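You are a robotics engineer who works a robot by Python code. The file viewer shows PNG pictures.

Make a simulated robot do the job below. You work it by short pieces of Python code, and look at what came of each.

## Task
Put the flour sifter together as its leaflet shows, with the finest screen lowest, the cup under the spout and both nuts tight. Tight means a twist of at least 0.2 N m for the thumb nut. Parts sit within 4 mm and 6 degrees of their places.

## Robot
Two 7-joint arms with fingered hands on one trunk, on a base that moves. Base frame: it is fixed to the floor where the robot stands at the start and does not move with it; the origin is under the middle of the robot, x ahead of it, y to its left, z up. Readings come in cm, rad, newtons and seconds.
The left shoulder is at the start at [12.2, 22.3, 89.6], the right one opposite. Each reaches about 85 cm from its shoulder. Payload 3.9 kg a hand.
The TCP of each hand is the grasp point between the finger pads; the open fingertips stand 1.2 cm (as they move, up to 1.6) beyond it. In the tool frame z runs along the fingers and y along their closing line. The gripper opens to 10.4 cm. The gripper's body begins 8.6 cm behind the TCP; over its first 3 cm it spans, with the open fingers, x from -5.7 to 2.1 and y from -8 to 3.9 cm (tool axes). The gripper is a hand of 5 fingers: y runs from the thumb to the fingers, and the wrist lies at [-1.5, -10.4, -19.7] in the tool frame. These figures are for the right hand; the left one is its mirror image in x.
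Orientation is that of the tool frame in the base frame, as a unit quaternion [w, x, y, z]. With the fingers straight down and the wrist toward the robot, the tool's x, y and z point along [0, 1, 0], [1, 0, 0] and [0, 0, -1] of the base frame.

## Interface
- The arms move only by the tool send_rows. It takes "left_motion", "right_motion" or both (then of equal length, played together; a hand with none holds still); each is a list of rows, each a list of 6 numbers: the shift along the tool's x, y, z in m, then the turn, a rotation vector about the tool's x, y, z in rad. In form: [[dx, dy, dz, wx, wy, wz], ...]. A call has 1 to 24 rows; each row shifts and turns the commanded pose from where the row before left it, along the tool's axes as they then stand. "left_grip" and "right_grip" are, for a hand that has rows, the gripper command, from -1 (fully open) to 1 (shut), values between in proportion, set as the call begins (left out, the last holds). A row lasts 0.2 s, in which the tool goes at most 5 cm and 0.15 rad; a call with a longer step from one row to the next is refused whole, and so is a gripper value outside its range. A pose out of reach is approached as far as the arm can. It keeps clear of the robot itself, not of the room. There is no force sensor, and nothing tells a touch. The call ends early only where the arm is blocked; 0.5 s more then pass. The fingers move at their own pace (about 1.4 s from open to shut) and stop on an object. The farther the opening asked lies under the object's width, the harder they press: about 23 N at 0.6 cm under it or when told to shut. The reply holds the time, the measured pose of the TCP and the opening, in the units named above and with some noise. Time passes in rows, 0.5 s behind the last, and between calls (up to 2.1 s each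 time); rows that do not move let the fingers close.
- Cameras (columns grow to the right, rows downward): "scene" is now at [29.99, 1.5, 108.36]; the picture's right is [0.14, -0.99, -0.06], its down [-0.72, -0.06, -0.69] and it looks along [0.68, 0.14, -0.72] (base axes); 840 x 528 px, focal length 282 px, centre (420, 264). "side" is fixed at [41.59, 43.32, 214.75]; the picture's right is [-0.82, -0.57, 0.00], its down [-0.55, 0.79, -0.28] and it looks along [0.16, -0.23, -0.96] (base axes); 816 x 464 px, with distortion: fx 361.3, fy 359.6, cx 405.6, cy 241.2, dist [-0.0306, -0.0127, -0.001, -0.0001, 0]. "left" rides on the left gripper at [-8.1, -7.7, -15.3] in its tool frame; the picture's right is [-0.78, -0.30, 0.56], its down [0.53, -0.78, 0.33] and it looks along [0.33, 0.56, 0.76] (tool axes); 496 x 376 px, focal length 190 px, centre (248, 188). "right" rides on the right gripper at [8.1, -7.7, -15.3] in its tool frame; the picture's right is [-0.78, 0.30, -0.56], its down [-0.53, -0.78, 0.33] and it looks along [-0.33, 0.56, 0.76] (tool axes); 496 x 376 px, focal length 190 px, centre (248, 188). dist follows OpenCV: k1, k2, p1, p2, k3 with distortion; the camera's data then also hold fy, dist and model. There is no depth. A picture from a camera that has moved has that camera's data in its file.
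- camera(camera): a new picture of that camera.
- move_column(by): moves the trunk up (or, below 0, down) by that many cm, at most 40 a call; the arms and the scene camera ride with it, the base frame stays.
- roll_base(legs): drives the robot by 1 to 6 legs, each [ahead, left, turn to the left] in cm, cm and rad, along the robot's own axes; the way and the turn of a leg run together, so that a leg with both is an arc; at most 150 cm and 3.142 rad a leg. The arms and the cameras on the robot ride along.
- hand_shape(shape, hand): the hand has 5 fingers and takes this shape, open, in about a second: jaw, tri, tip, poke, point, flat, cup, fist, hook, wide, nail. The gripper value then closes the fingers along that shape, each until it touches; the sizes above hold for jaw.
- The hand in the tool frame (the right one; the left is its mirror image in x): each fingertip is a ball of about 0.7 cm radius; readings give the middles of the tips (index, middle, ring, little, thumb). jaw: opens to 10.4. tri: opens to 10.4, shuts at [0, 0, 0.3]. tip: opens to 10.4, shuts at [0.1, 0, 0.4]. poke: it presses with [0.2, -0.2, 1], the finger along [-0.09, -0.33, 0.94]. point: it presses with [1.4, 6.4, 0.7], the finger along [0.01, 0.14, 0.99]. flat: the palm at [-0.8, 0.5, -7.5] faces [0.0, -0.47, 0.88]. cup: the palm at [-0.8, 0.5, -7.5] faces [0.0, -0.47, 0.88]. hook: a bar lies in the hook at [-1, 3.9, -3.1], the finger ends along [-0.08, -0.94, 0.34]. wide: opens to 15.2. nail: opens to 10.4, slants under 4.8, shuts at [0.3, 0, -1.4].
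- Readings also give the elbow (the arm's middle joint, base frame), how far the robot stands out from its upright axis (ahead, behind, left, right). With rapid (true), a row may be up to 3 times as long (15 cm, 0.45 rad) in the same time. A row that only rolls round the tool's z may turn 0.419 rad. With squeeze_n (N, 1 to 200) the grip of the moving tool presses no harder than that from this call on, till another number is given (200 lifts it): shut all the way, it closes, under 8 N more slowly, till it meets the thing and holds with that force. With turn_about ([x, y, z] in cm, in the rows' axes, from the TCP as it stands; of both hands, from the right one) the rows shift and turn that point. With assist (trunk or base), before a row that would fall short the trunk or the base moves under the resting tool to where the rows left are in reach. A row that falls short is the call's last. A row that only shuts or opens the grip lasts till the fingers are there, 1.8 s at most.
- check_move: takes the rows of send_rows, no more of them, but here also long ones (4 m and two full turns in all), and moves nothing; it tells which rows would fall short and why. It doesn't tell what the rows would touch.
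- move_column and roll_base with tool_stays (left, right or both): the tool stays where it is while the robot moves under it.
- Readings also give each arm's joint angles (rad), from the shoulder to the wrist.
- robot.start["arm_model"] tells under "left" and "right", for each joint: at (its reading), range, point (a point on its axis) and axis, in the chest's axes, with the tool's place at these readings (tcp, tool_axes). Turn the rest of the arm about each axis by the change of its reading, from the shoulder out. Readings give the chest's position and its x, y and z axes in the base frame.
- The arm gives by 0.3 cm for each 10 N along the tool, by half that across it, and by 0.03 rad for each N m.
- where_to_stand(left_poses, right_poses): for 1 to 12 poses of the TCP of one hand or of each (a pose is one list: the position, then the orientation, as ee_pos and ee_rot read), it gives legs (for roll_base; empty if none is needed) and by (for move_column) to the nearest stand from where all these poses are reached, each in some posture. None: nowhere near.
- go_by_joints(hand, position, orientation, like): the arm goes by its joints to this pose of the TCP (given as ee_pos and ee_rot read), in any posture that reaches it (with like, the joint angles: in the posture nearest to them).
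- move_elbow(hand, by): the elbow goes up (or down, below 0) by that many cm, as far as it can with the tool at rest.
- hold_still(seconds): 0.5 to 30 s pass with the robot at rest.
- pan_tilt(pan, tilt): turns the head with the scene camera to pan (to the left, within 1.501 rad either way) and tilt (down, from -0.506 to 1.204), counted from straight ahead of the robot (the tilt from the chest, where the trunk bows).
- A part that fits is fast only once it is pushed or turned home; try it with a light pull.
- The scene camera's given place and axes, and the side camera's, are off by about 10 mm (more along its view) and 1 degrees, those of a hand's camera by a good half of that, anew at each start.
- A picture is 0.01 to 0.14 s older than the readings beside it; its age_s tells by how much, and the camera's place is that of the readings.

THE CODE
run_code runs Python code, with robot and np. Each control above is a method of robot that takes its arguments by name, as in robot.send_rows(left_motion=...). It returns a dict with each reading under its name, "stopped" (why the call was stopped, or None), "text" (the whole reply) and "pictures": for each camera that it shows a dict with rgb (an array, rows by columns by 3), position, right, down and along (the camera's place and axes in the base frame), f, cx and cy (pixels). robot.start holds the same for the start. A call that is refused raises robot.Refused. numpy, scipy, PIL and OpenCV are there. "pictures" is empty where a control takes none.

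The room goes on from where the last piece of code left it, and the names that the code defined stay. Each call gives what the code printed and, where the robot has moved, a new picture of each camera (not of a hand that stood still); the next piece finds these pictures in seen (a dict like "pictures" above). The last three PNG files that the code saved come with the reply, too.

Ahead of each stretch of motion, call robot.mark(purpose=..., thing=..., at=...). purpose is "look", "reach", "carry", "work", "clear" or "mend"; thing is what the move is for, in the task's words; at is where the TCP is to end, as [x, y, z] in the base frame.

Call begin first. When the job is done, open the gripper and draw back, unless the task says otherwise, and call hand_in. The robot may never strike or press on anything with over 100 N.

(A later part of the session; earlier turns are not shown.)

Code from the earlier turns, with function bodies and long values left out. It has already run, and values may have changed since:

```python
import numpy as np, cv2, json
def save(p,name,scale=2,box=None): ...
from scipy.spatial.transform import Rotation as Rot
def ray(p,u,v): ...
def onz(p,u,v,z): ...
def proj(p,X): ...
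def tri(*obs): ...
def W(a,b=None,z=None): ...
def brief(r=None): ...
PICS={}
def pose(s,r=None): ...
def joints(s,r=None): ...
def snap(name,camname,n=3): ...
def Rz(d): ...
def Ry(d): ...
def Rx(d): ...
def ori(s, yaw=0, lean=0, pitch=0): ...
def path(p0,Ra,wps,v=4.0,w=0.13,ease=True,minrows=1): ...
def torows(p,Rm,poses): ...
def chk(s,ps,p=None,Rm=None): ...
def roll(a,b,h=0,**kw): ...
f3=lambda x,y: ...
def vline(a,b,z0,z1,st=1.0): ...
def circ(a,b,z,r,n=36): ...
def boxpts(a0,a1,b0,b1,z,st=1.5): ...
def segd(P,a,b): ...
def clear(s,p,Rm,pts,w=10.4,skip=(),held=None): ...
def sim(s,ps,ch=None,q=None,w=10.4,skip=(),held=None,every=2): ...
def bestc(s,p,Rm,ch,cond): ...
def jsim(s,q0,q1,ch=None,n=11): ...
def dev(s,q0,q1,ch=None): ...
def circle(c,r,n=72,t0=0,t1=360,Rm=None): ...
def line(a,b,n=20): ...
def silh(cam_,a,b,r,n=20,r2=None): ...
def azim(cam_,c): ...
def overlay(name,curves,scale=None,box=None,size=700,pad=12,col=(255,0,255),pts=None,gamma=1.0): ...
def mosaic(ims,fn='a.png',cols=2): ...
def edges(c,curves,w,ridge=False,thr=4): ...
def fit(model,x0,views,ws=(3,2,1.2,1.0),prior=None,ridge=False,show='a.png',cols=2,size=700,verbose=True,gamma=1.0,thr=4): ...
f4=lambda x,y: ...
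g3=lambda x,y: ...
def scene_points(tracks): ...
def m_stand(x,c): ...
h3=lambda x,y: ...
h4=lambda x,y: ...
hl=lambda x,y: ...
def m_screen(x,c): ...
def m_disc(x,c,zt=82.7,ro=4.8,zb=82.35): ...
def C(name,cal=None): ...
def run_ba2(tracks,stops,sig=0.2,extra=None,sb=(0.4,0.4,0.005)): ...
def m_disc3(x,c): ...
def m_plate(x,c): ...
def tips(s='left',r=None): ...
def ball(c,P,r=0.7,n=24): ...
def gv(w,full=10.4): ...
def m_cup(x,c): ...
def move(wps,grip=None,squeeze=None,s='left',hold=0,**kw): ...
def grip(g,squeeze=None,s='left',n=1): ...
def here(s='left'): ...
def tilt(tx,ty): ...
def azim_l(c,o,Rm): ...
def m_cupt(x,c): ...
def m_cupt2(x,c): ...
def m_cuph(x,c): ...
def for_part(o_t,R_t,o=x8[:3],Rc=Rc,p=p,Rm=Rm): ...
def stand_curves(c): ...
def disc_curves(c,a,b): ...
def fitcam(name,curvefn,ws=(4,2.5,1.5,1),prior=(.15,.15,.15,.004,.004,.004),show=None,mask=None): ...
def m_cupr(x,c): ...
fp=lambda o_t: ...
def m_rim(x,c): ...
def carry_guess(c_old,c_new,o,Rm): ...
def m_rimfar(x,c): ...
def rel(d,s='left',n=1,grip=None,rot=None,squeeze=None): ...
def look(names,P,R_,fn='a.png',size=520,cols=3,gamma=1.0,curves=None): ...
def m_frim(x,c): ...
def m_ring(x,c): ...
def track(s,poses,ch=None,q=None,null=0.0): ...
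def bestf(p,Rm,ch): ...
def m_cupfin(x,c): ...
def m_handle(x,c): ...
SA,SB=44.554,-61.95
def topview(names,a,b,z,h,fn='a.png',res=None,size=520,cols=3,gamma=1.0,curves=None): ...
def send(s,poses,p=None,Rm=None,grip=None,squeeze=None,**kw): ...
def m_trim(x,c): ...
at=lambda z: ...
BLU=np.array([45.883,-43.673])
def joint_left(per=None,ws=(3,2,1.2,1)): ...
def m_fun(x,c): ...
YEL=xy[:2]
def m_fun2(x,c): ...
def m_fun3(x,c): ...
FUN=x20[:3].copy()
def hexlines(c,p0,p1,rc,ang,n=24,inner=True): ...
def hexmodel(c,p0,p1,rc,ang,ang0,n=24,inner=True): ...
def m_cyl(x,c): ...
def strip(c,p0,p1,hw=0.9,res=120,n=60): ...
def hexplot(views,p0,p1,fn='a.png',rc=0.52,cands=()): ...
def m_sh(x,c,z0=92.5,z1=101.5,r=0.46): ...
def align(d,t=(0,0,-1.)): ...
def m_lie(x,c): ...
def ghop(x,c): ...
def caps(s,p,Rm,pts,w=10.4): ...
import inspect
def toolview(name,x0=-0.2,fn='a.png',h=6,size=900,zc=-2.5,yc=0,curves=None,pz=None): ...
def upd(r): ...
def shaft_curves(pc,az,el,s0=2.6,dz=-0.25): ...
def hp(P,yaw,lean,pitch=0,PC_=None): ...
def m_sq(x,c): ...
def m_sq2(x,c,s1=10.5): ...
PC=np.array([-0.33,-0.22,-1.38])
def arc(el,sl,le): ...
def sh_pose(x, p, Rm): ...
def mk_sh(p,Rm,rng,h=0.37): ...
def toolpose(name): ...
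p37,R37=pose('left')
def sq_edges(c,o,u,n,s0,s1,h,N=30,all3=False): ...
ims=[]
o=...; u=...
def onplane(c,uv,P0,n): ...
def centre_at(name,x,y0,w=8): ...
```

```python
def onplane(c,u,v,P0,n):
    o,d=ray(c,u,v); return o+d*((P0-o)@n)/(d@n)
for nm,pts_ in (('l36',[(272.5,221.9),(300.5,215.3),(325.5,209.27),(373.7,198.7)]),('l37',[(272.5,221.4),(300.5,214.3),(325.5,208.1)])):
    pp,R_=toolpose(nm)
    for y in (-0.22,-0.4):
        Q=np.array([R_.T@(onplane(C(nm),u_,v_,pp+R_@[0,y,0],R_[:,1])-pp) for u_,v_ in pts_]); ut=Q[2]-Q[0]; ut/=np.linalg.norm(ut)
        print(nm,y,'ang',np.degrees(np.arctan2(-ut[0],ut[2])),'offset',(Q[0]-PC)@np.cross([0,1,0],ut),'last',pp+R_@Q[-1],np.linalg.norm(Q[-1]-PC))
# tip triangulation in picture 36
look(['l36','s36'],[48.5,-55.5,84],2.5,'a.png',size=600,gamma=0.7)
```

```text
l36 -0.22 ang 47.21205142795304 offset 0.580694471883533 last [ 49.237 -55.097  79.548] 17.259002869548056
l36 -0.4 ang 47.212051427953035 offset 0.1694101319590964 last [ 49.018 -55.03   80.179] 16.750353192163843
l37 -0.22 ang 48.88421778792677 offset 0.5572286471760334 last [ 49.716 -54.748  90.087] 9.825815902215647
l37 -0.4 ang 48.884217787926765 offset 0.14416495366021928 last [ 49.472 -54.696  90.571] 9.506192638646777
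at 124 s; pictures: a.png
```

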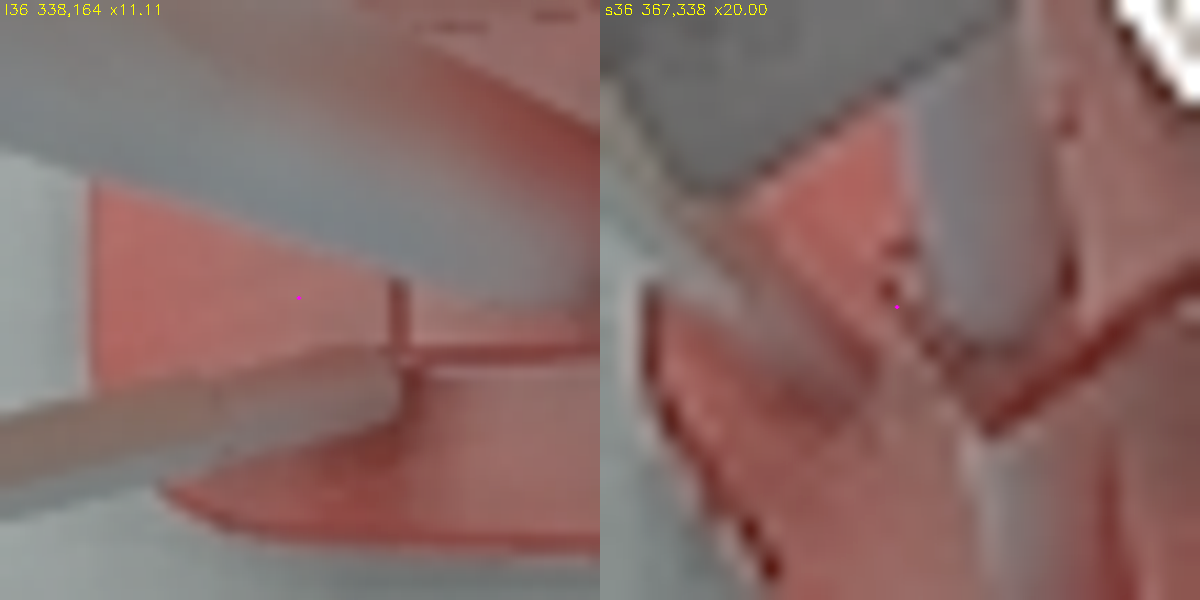

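```python
print([j['range'] for j in robot.start['arm_model']['left']['joints']] if 'joints' in robot.start['arm_model']['left'] else robot.start['arm_model']['left'])
p,Rm=pose('left'); q0=joints('left')
for yaw in (-50,-60,-75,-90):
    wps=[hp([56.5,-50,99],-55,-20),hp([57,-50,108],-55,-45),hp([50,-58,109],yaw,-55),hp([44.5,-62,108],yaw,-55),hp([44.5,-62,103.7],yaw,-55)]
    ps=path(p,Rm,wps,v=2,w=0.08); tk=track('left',ps); q,e,pts=tk[-1]
    print(yaw,q.round(2),'%.3f'%max(t[1] for t in tk),pts[1].round(0),pts[3].round(0),pts[5].round(0),[('%.2f'%x[0],x[1],x[2]) for x in clear('left',*ps[-1],pts,0.6)[:3]])
```

```text
{'at': [2.65517, 0.30456, -1.05575, 0.97162, 1.27898, -2.01271, 0.60825], 'range': [[-1.15192, 2.96706], [-0.40143, 2.56563], [-2.56563, 2.56563], [0.03491, 2.51327], [-2.86234, 2.86234], [-2.00713, 2.00713], [-3.00197, 3.00197]], 'point': [[3.77, 15.45, -0.02], [3.77, 22.4, -0.02], [8.13, 25.35, 8.27], [17.69, 30.58, 28.55], [18.68, 27.02, 37.71], [18.49, 16.42, 55.33], [23.28, 16.42, 52.64]], 'axis': [[-0.0004, -1.0, 0.0009], [-0.8851, 0.0008, 0.4654], [-0.4441, -0.3005, -0.8441], [0.8388, -0.4705, -0.2738], [0.0096, 0.5156, -0.8568], [-0.28, -0.8211, -0.4973], [-0.8718, 0.0006, 0.4898]], 'slides': [False, False, False, False, False, False, False], 'tcp': [35.97, 14.91, 41.46], 'tool_axes': [[0.0001, 1.0, -0.0011], [0.9159, 0.0003, 0.4015], [0.4015, -0.001, -0.9159]]}
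-50 [ 2.1  -0.18 -1.9   1.86 -1.83  1.97 -1.81] 0.000 [ 30. -22. 115.] [ 48. -46. 129.] [ 27. -63. 116.] [('0.32', 'palmI', 'rodR'), ('1.15', 'palmM', 'rodR'), ('1.53', 'index', 'rodR')]
-60 [ 2.12 -0.13 -1.9   1.98 -1.93  1.9  -1.87] 0.000 [ 30. -22. 115.] [ 49. -45. 130.] [ 27. -60. 116.] [('1.30', 'palmI', 'rodR'), ('1.61', 'index', 'rodR'), ('1.63', 'palmM', 'rodR')]
-75 [ 2.14 -0.03 -1.9   2.15 -2.11  1.77 -1.96] 0.000 [ 30. -22. 115.] [ 51. -42. 131.] [ 28. -56. 116.] [('2.20', 'index', 'rodR'), ('2.52', 'little', 'rodR'), ('2.59', 'palmM', 'rodR')]
-90 [ 2.14  0.09 -1.92  2.3  -2.3   1.63 -2.09] 0.000 [ 30. -22. 115.] [ 53. -39. 131.] [ 31. -52. 116.] [('2.76', 'little', 'rodR'), ('3.12', 'index', 'rodR'), ('3.68', 'palmM', 'rodR')]
at 124 s; pictures: none, as the robot has not moved
```

```python
def segseg(a,b,c,d,n=60):
    P=a+(b-a)*np.linspace(0,1,n)[:,None]; return segd(P,c,d).min()
def visible(camp,X,pp,R_,pts,w=0.6):
    o=[(segseg(np.array(X,float),camp,a,b,200)-r_,k) for k,(a,b,r_) in caps('left',pp,R_,pts,w).items()]; o.sort(); return '%.1f %s'%o[0]
SC=C('s37')['position']; SD=C('d37')['position']; print(SC,SD)
for yaw in (-55,-65,-75,-90,-100):
    wps=[hp([56.5,-50,99],-55,-20),hp([57,-50,108],-55,-45),hp([50,-58,109],yaw,-55),hp([44.5,-62,108],yaw,-55),hp([44.5,-62,103.7],yaw,-55)]
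    ps=path(p,Rm,wps,v=4,w=0.13); tk=track('left',ps); q,e,pts=tk[-1]
    print(yaw,len(ps),'scene',visible(SC,[44.5,-62,91.7],*ps[-1],pts),'side',visible(SD,[44.5,-62,91.7],*ps[-1],pts),chk('left',ps))
print(tri((C('l36'),373.3,198.3),(C('s36'),379.5,358)))
```

```text
[ 23.351 -45.575 134.638] [ 53.333  27.898 213.671]
-55 12 scene -0.1 fore side -2.9 upper every row is in reach
-65 12 scene -2.0 fore side -3.8 upper every row is in reach
-75 12 scene -4.0 fore side -5.0 upper every row is in reach
-90 13 scene -4.3 fore side -5.8 upper every row is in reach
-100 15 scene -2.7 wrist side -3.3 upper every row is in reach
(array([ 47.29, -54.46,  85.33]), [0.08, 0.08])
at 124 s; pictures: scene, side
```

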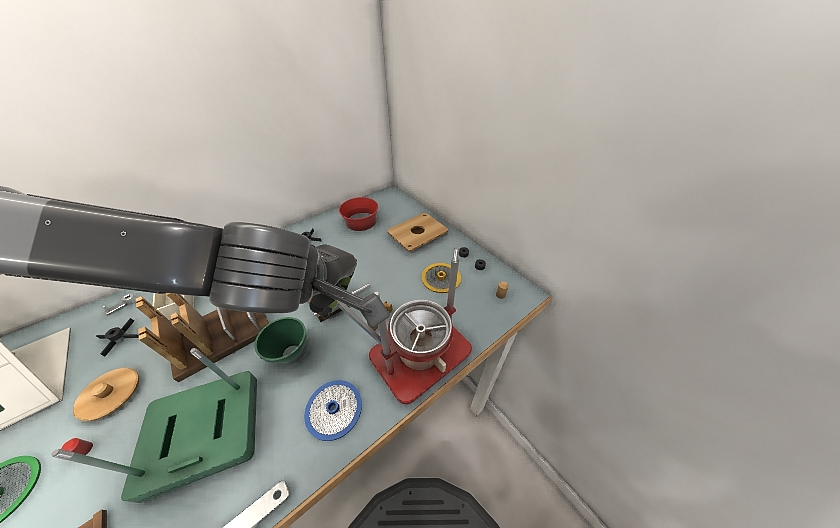

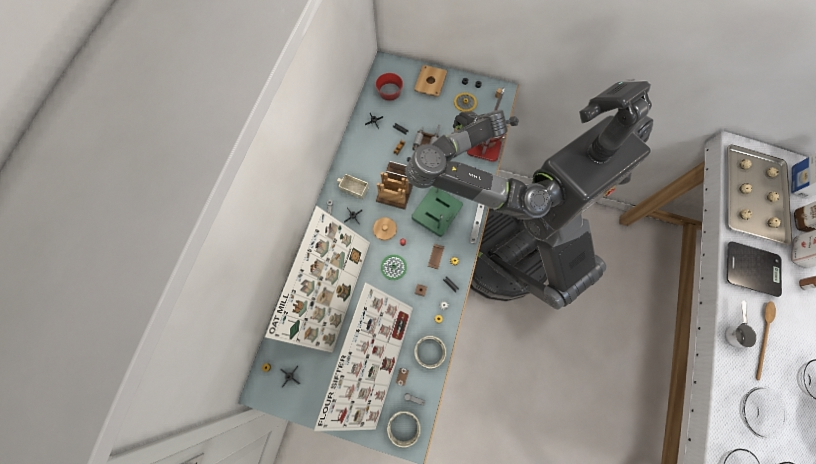

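```python
ut=(Ry(-56)@Rx(4.6))[:,2]; print(ut)
held=(PC-3*ut,PC+14*ut,0.5)
def vert(P,yaw):
    # hand pose that puts the held shaft upright with the pinch at P
    R_=ori('left',yaw,-56); d=R_@ut; ax=np.cross(d,[0,0,-1.]); R_=Rot.from_rotvec(ax/np.linalg.norm(ax)*np.arcsin(np.linalg.norm(ax))).as_matrix()@R_
    return np.array(P,float)-R_@PC,R_
wps=[hp([56,-50.3,99],-55,-19),hp([57,-49.8,103],-55,-28),hp([56,-51,108],-55,-42),vert([50,-57.5,109.5],-56),vert([45.5,-61.5,108.6],-57),vert([44.48,-61.96,107.4],-57)]
ps=path(p,Rm,wps,v=1.8,w=0.07); print(len(ps)); sim('left',ps,w=0.6,held=held,every=1); print(chk('left',ps))
q,e,pts=track('left',ps)[-1]; print(visible(SC,[44.5,-62,91.7],*ps[-1],pts),visible(SC,[44.5,-62,95],*ps[-1],pts))
```

```text
[-0.826 -0.08   0.557]
18
0 [ 55. -51.  97.] [ 2.    0.77 -1.92  2.36 -2.15  1.39 -1.86]  el [ 62. -20. 124.] 1.2 held-rodL
1 [ 57. -50.  98.] [ 2.02  0.79 -1.94  2.36 -2.15  1.41 -1.9 ]  el [ 61. -19. 124.] 2.5 cam-rodL
2 [ 57. -50.  99.] [ 2.05  0.77 -1.94  2.36 -2.13  1.45 -1.93]  el [ 61. -19. 125.] 2.6 cam-rodL
3 [ 58. -49. 101.] [ 2.1   0.75 -1.93  2.35 -2.09  1.5  -1.97]  el [ 61. -20. 126.] 3.4 cam-rodL
4 [ 58. -49. 103.] [ 2.14  0.7  -1.92  2.34 -2.05  1.56 -1.99]  el [ 60. -21. 128.] 3.9 cam-rodL
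5 [ 58. -50. 105.] [ 2.18  0.65 -1.9   2.32 -2.02  1.62 -2.  ]  el [ 60. -22. 129.] 4.6 cam-rodL
6 [ 57. -50. 106.] [ 2.21  0.59 -1.9   2.3  -1.99  1.67 -2.02]  el [ 59. -24. 131.] 5.2 cam-rodL
7 [ 57. -50. 107.] [ 2.23  0.53 -1.9   2.29 -1.97  1.72 -2.02]  el [ 58. -25. 132.] 5.4 cam-rodL
8 [ 56. -51. 108.] [ 2.24  0.47 -1.9   2.27 -1.97  1.76 -2.  ]  el [ 58. -27. 132.] 5.6 cam-rodL
9 [ 55. -52. 108.] [ 2.25  0.38 -1.89  2.25 -1.97  1.8  -1.97]  el [ 57. -30. 133.] 5.9 wrist-rodL
10 [ 54. -54. 109.] [ 2.25  0.29 -1.89  2.21 -1.95  1.84 -1.94]  el [ 55. -32. 134.] 4.9 held-funnel
11 [ 53. -55. 109.] [ 2.24  0.19 -1.88  2.17 -1.94  1.89 -1.92]  el [ 54. -35. 134.] 3.7 held-funnel
12 [ 51. -57. 109.] [ 2.24  0.1  -1.89  2.12 -1.94  1.92 -1.9 ]  el [ 52. -38. 134.] 2.8 held-funnel
13 [ 50. -58. 109.] [ 2.23  0.04 -1.87  2.08 -1.92  1.93 -1.9 ]  el [ 51. -39. 134.] 2.1 held-funnel
14 [ 49. -59. 109.] [ 2.23 -0.01 -1.86  2.03 -1.91  1.94 -1.89]  el [ 50. -41. 133.] 2.2 held-funnel
15 [ 47. -61. 108.] [ 2.21 -0.06 -1.85  2.   -1.9   1.95 -1.89]  el [ 49. -42. 133.] 3.2 held-funnel
16 [ 46. -61. 108.] [ 2.2  -0.11 -1.85  1.97 -1.9   1.96 -1.87]  el [ 48. -43. 133.] 3.1 index-rodR
17 [ 46. -61. 107.] [ 2.19 -0.13 -1.85  1.96 -1.9   1.96 -1.85]  el [ 48. -44. 132.] 2.6 index-rodR
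every row is in reach
-0.2 fore -0.7 fore
at 124 s; pictures: scene, side
```

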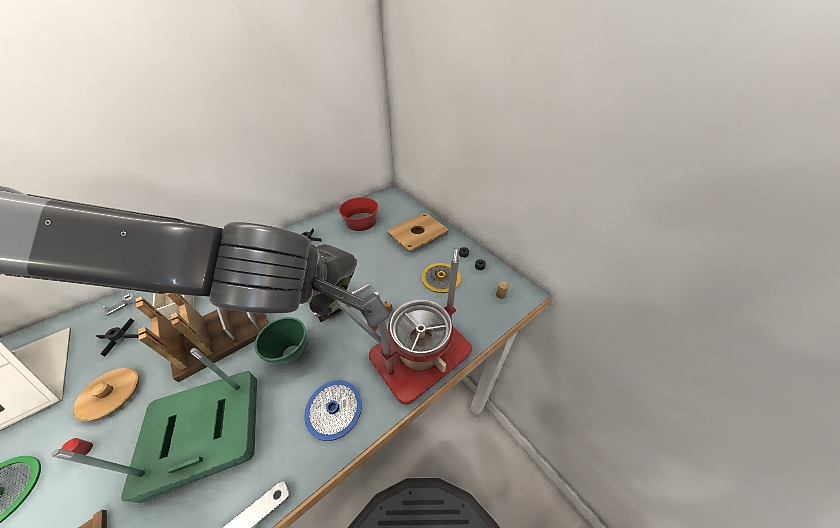

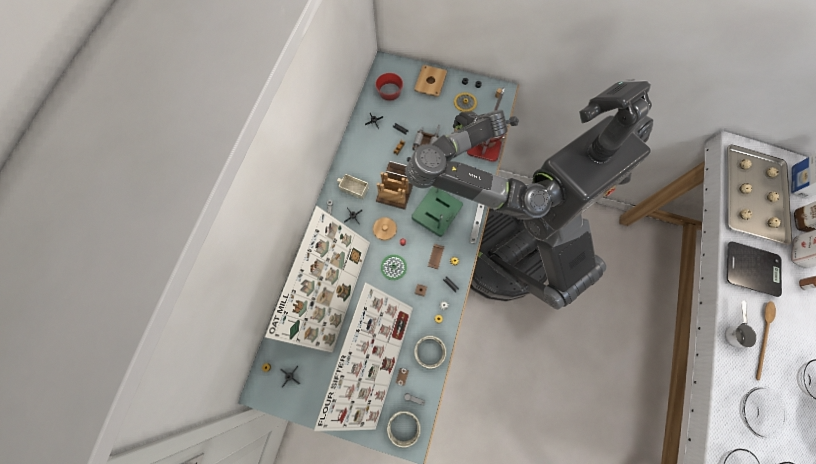

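```python
ps1=path(p,Rm,wps[:2],v=1.5,w=0.06)
robot.mark(purpose='carry',thing='shaft',at=W(*ps[-1][0]).tolist())
r=send('left',ps1); print(r['left_width'],r['left_fingertips']); brief()
snap('l38','left'); snap('s38','scene'); save(PICS['l38'],'a.png',4,(170,110,420,320)); look(['s38'],[54,-51,96],10,'b.png',size=700)
```

```text
0.26 [[-0.43, 0.72, -1.28], [0.94, -0.33, -5.49], [2.57, -0.45, -6.19], [3.55, -0.77, -6.8], [-0.21, -1.16, -1.49]]
t 125.4 robot a,b [ 14.43  -38.436] h -0.334 trunk [-27.0, 12.2] out [45.4, 38.4, 49.9, 40.4] head [-0.002, 0.749]
  left T [ 57.78  -49.446 101.74 ] w 0.26 nail q [2.133, 0.726, -1.927, 2.349, -2.061, 1.531, -1.974] elbowT [ 60.835 -20.449 127.1  ]
  right T [ -6.539 -59.538  34.55 ] w 10.37 jaw q [-0.23, 0.37, -0.637, 0.74, 0.438, -0.475, 0.564] elbowT [ -9.368 -61.864  85.07 ]
at 125 s; pictures: scene, left, side, a.png, b.png
```

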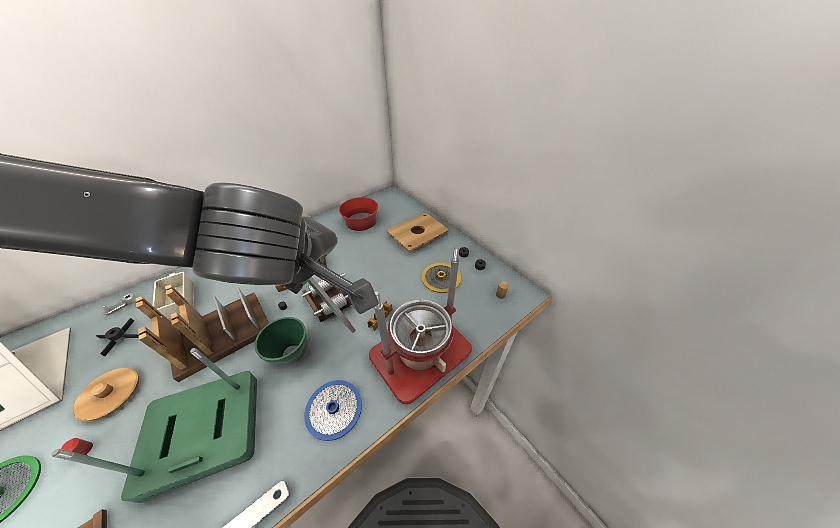

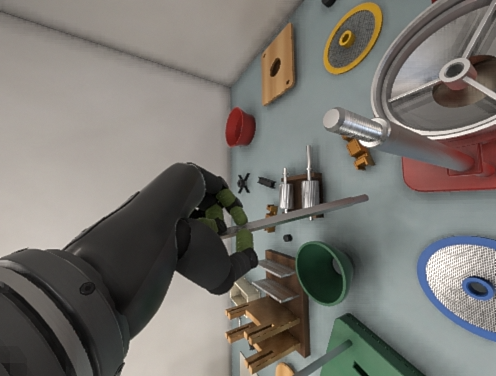

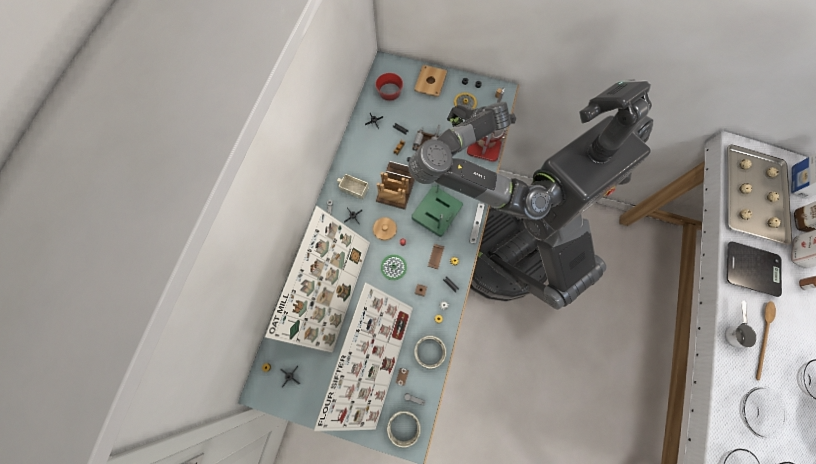

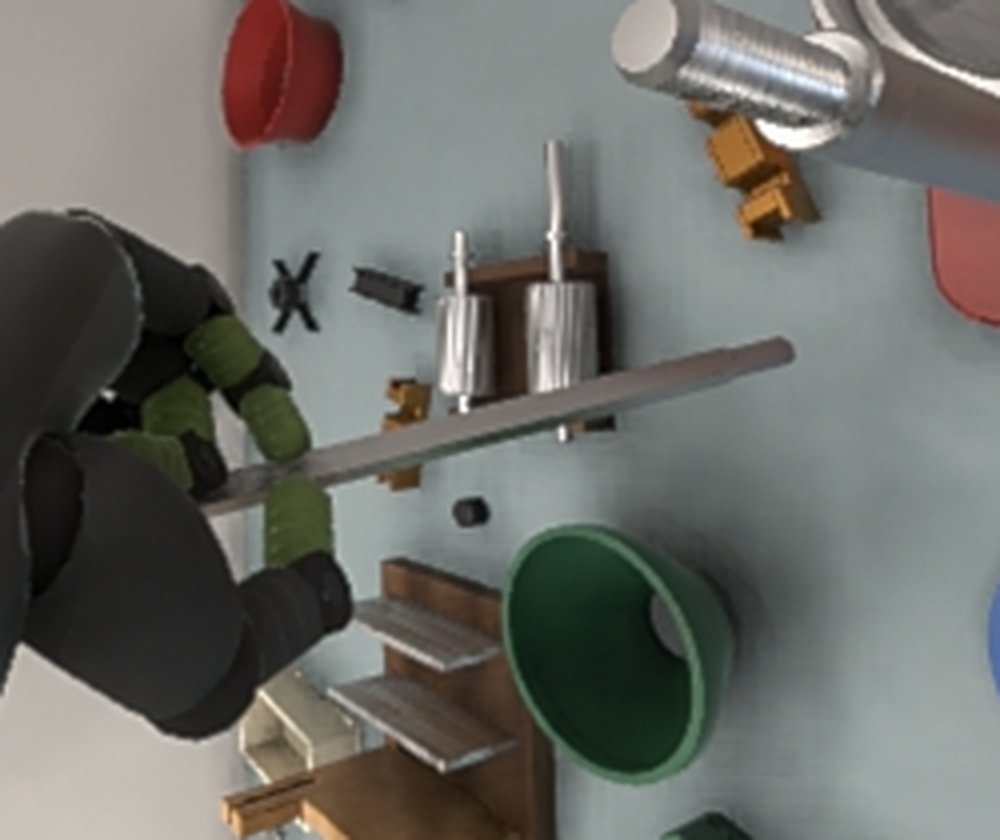

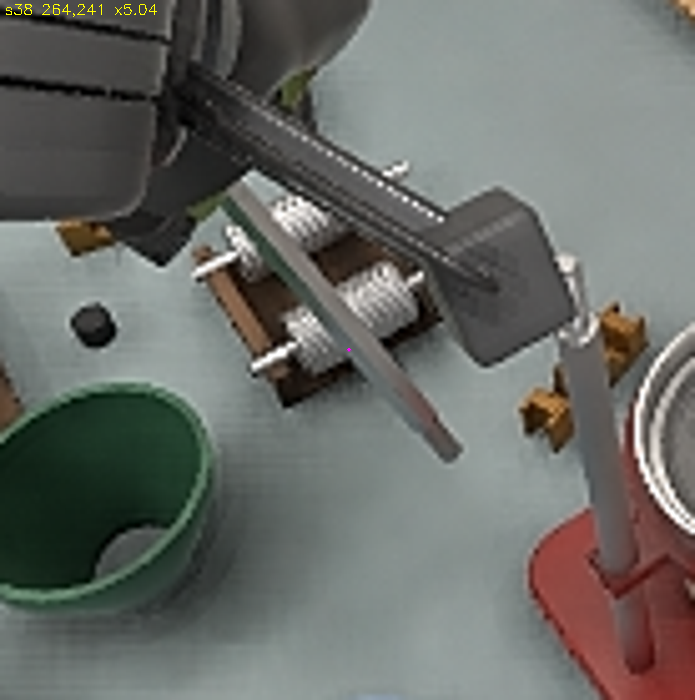

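```python
p,Rm=pose('left')
X,_=tri((C('l38'),367.6,197.5),(C('s38'),353.7,331.3)); print(X,_)
d=Rm.T@(X-p)-PC; print(d,np.linalg.norm(d),np.degrees(np.arctan2(-d[0],d[2])),np.degrees(np.arcsin(d[1]/np.linalg.norm(d))))
for L in (13.5,14,14.3):
    o_,d_=ray(C('l38'),367.6,197.5); pcw=p+Rm@PC; b_=d_@(o_-pcw); t=-b_+np.sqrt(b_*b_-((o_-pcw)@(o_-pcw)-L*L)); X=o_+t*d_; d=Rm.T@(X-p)-PC
    print(L,X,np.degrees(np.arctan2(-d[0],d[2])),np.degrees(np.arcsin(d[1]/L)),proj(C('s38'),X))
```

```text
[ 50.87 -52.41  92.02] [0.09, 0.09]
[-10.753  -1.219   6.49 ] 12.618731657401042 58.88595950990953 -5.542865895628669
13.5 [ 51.454 -52.493  90.739] 54.53622466244531 -3.403881167416173 [354.289 332.78 ]
14 [ 51.81  -52.508  90.037] 52.22353776992864 -2.364855959450732 [354.071 333.433]
14.3 [ 52.016 -52.516  89.633] 50.96665622685612 -1.7977536399308398 [353.947 333.802]
at 125 s; pictures: none, as the robot has not moved
```

```python
ut=(Ry(-55)@Rx(3.5))[:,2]; held=(PC-3*ut,PC+14*ut,0.5)
wps=[hp([55.5,-51.5,107.3],-55,-42),vert([50,-57.5,109.0],-56),vert([45.5,-61.5,108.4],-57),vert([44.48,-61.96,107.2],-57)]
ps=path(p,Rm,wps,v=1.8,w=0.07); sim('left',ps,w=0.6,held=held,every=3)
r=send('left',ps); print(r['left_width'],r['left_fingertips']); brief()
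snap('l39','left'); snap('s39','scene'); look(['l39','s39'],[44.5,-62,95],9,'a.png',size=750)
```

```text
0 [ 58. -50. 103.] [ 2.15  0.69 -1.92  2.33 -2.04  1.56 -1.98]  el [ 60. -21. 128.] 3.8 cam-rodL
3 [ 57. -51. 106.] [ 2.22  0.5  -1.91  2.28 -1.98  1.72 -1.99]  el [ 58. -26. 132.] 5.1 cam-rodL
6 [ 54. -54. 108.] [ 2.24  0.27 -1.89  2.2  -1.95  1.84 -1.93]  el [ 55. -33. 133.] 4.2 held-funnel
9 [ 50. -58. 108.] [ 2.23  0.05 -1.87  2.07 -1.91  1.92 -1.9 ]  el [ 51. -39. 134.] 1.6 held-funnel
12 [ 46. -61. 107.] [ 2.2  -0.1  -1.84  1.97 -1.88  1.94 -1.87]  el [ 48. -43. 133.] 3.0 index-rodR
13 [ 46. -61. 107.] [ 2.19 -0.12 -1.85  1.96 -1.88  1.94 -1.85]  el [ 48. -44. 132.] 2.4 index-rodR
0.29 [[-0.43, 0.72, -1.28], [0.94, -0.33, -5.49], [2.57, -0.45, -6.19], [3.55, -0.77, -6.8], [-0.21, -1.16, -1.49]]
t 129.2 robot a,b [ 14.43  -38.436] h -0.334 trunk [-27.0, 12.2] out [42.6, 38.5, 28.1, 40.6] head [-0.002, 0.749]
  left T [ 45.82  -61.456 106.84 ] w 0.29 nail q [2.149, -0.098, -1.815, 1.979, -1.923, 1.993, -1.866] elbowT [ 49.507 -43.998 130.96 ]
  right T [ -6.527 -59.563  34.53 ] w 10.37 jaw q [-0.234, 0.372, -0.635, 0.747, 0.433, -0.478, 0.569] elbowT [ -9.159 -61.871  84.98 ]
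at 129 s; pictures: scene, left, side, a.png
```

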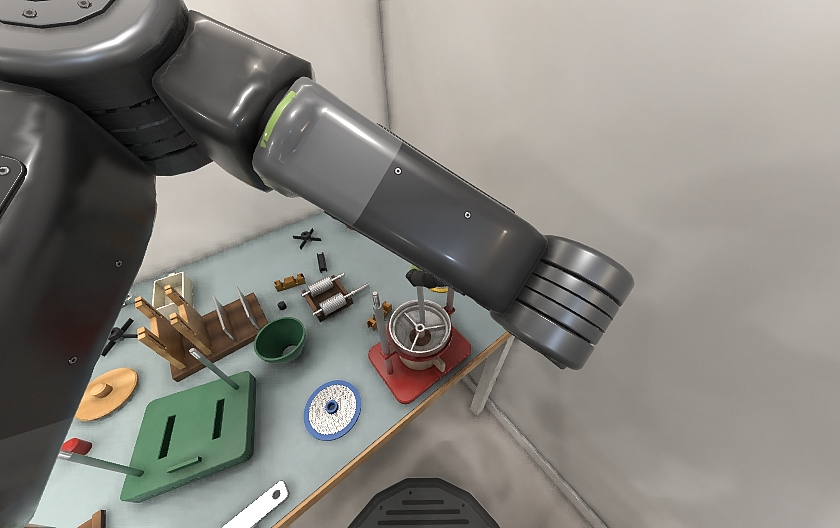

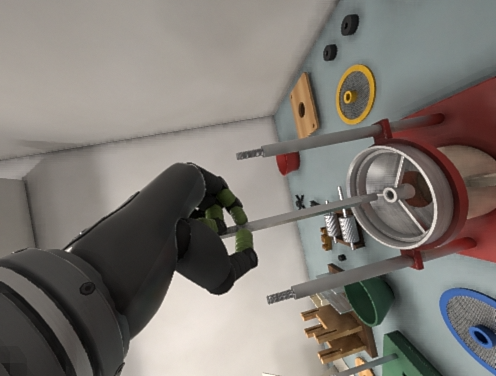

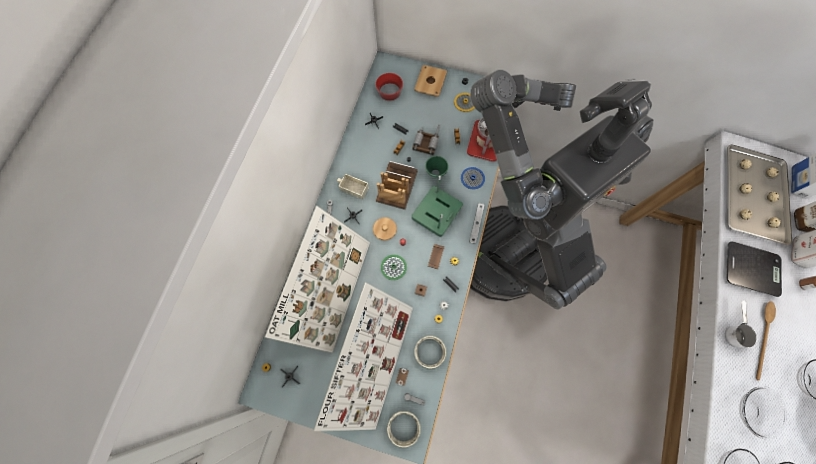

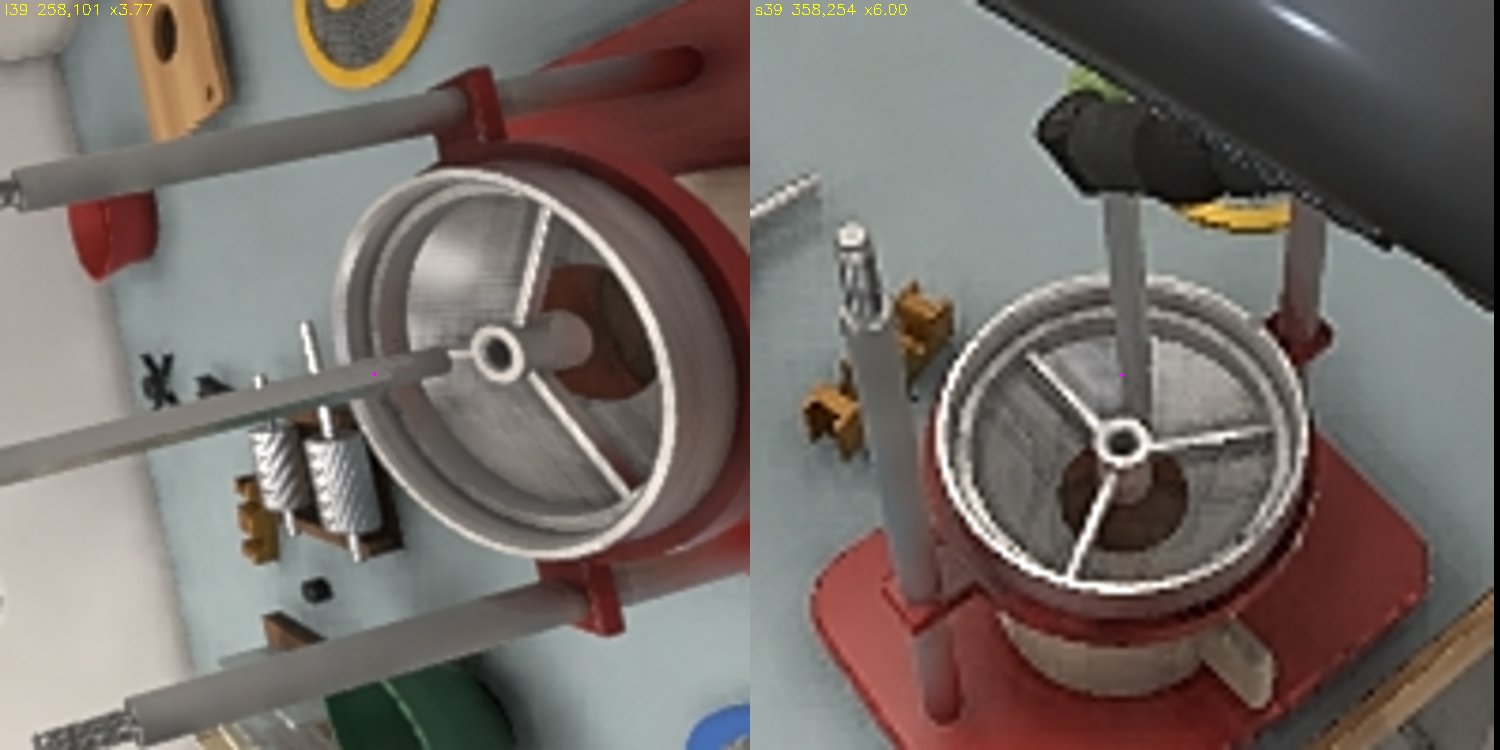

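```python
print(FUN)
c39=fitcam('l39',lambda c:stand_curves(c)+disc_curves(c,*BLU[:2]),prior=(.1,.1,.1,.002,.002,.002),show='b.png')
look([c39,'s39'],[44.48,-61.965,92.5],3,'a.png',size=750,curves=lambda c:[circle(44.48,-61.965,91.65,0.44,16),circle(44.48,-61.965,91.65,0.8,16)] if 0 else [np.array([[44.48+r_*np.cos(t),-61.965+r_*np.sin(t),91.65] for t in np.linspace(0,6.28,16) for r_ in (0.44,0.8)])])
```

```text
[ 44.479 -61.965  92.904]
l39 dcam [-0.121 -0.145  0.105] [ 0.052 -0.168  0.27 ] res 0.13 202
at 129 s; pictures: b.png, a.png
```

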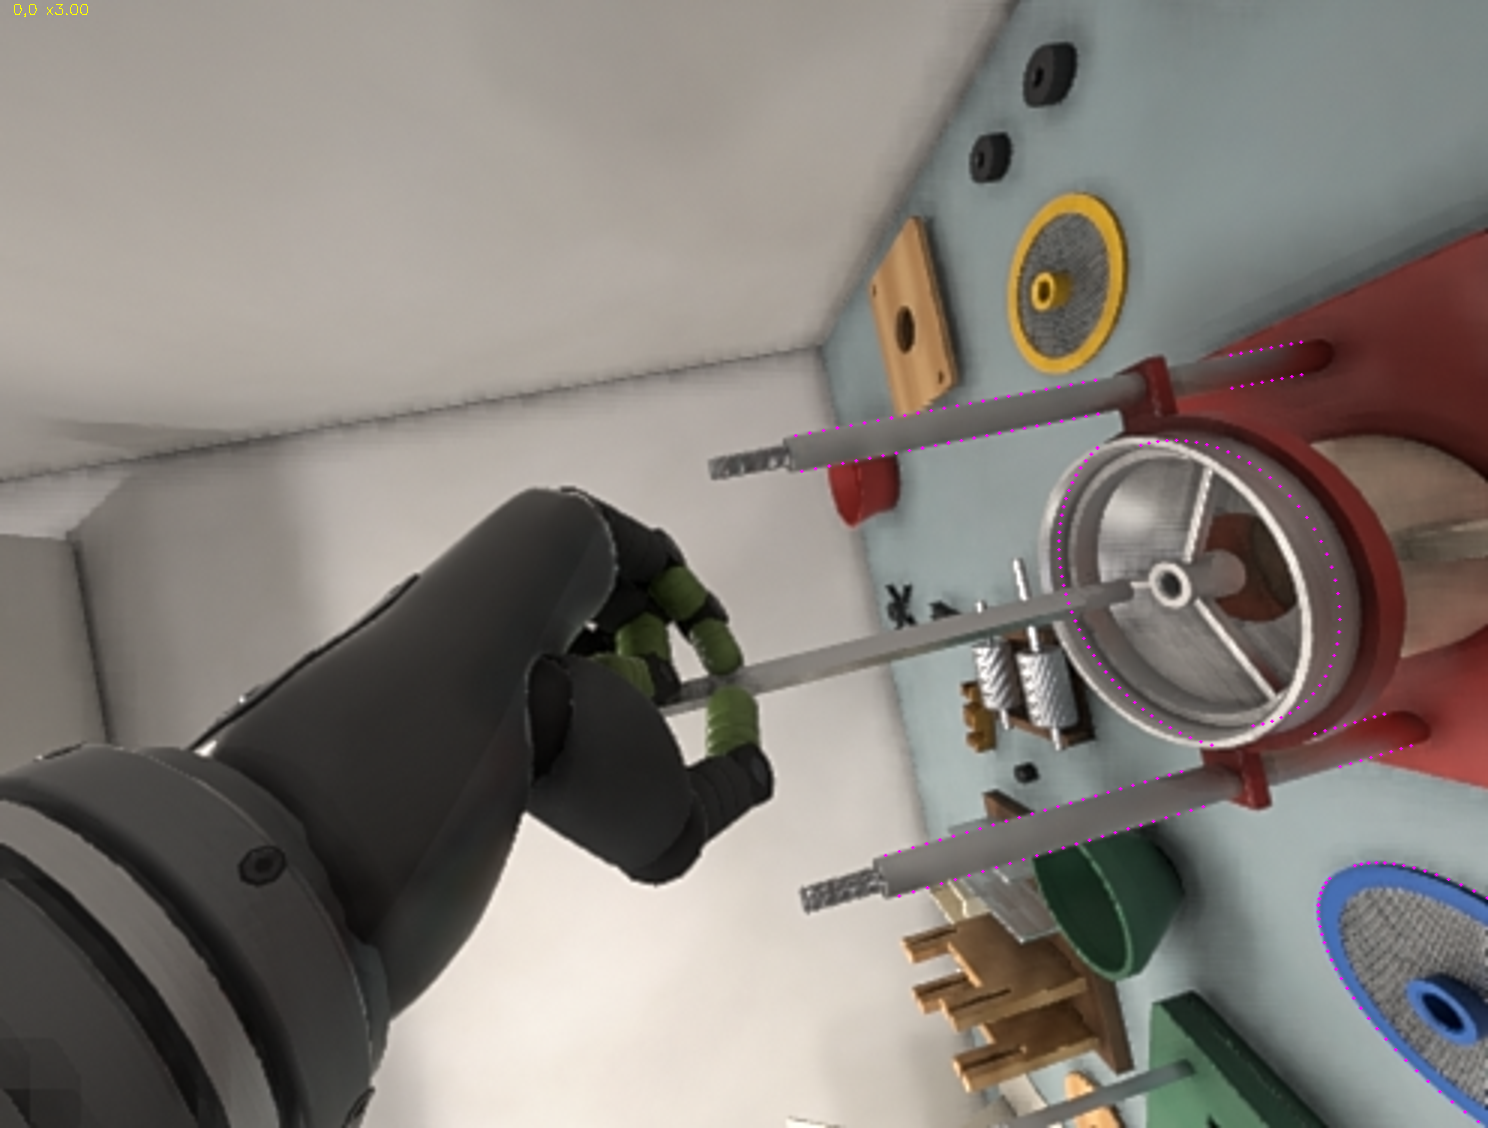

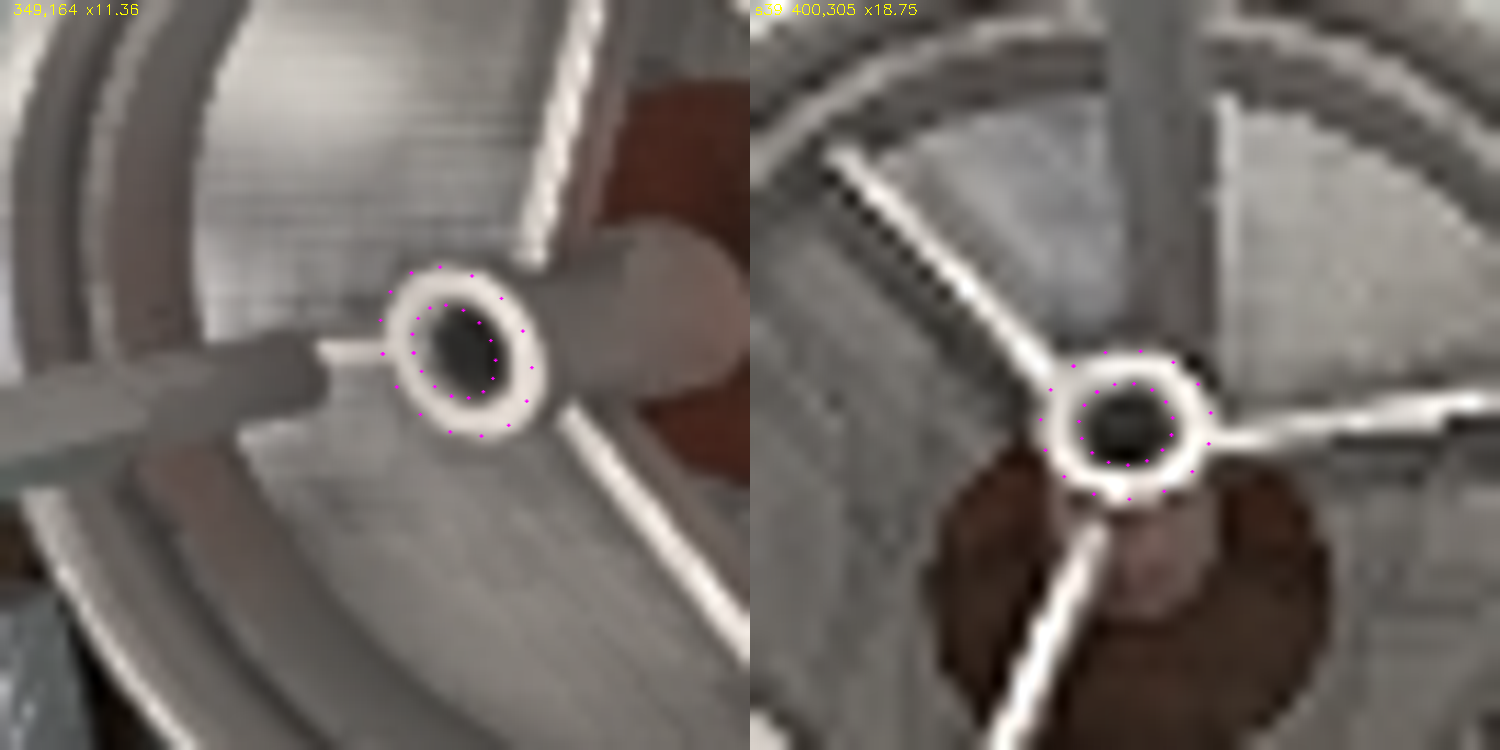

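```python
def rod_curves(c,z0=92.5,z1=103.3):
    out=[]; o=np.array([SA,SB,0])
    for sg in (1,-1): out+=silh(c,o+[0,7*sg,z0],o+[0,7*sg,z1],0.59,24)
    return out
def fun_curves(c):
    az=azim(c,FUN); return [circle(FUN,5.3,50,az+100,az+260),circle([SA,SB,91.31],5.78,40,az-60,az+60)]
def refA(c): return rod_curves(c)+fun_curves(c)+disc_curves(c,*BLU[:2])+disc_curves(c,*YEL[:2])
c39=fitcam('l39',refA,prior=(.1,.1,.1,.002,.002,.002),show='b.png')
def m_hub(x,c): return [circle(x[:3],x[3],24),circle(x[:3],x[4],16)]
xh=fit(m_hub,[44.48,-61.965,91.55,0.8,0.46],[c39,'s39'],ws=(1.5,1.2,1),prior=[.2,.2,.3,.05,.05],show=None)
HUB=xh[:3]
def up_pose(x):
    R_=tilt(x[3],x[4])@Rz(x[5]); return np.array(x[:3]),R_[:,2],R_[:,0]
def m_up(x,c):
    o,u,n=up_pose(x); az=azim(c,o)
    if c['cam']=='scene': return sq_edges(c,o,u,n,2.2,9,x[6],24)+silh(c,o+0.7*u,o+1.6*u,x[7],6)
    return sq_edges(c,o,u,n,2.1,12.5,x[6],40,True)+silh(c,o+0.2*u,o+1.6*u,x[7],8)+[circle(o,x[7]-0.03,7,az-45,az+45)]
xu=fit(m_up,[44.6,-62.15,93.1,0,0,-57,0.37,0.38],[c39,'s39'],ws=(3,2,1.2,1),prior=[.3,.3,.5,3,3,5,.03,.03],thr=2.5,size=750)
```

```text
l39 dcam [-0.199 -0.237  0.097] [-0.291 -0.24   0.127] res 0.16 299
fit [ 44.466 -61.961  91.674   0.81    0.483] +- [0.02  0.008 0.02  0.007 0.009] res ['0.11/40', '0.09/40']
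fit [ 44.037 -62.237  93.728  -1.02    2.99  -54.868   0.36    0.399] +- [0.023 0.006 0.024 0.056 0.241 0.616 0.003 0.008] res ['0.10/139', '0.12/57']
at 129 s; pictures: b.png, a.png
```

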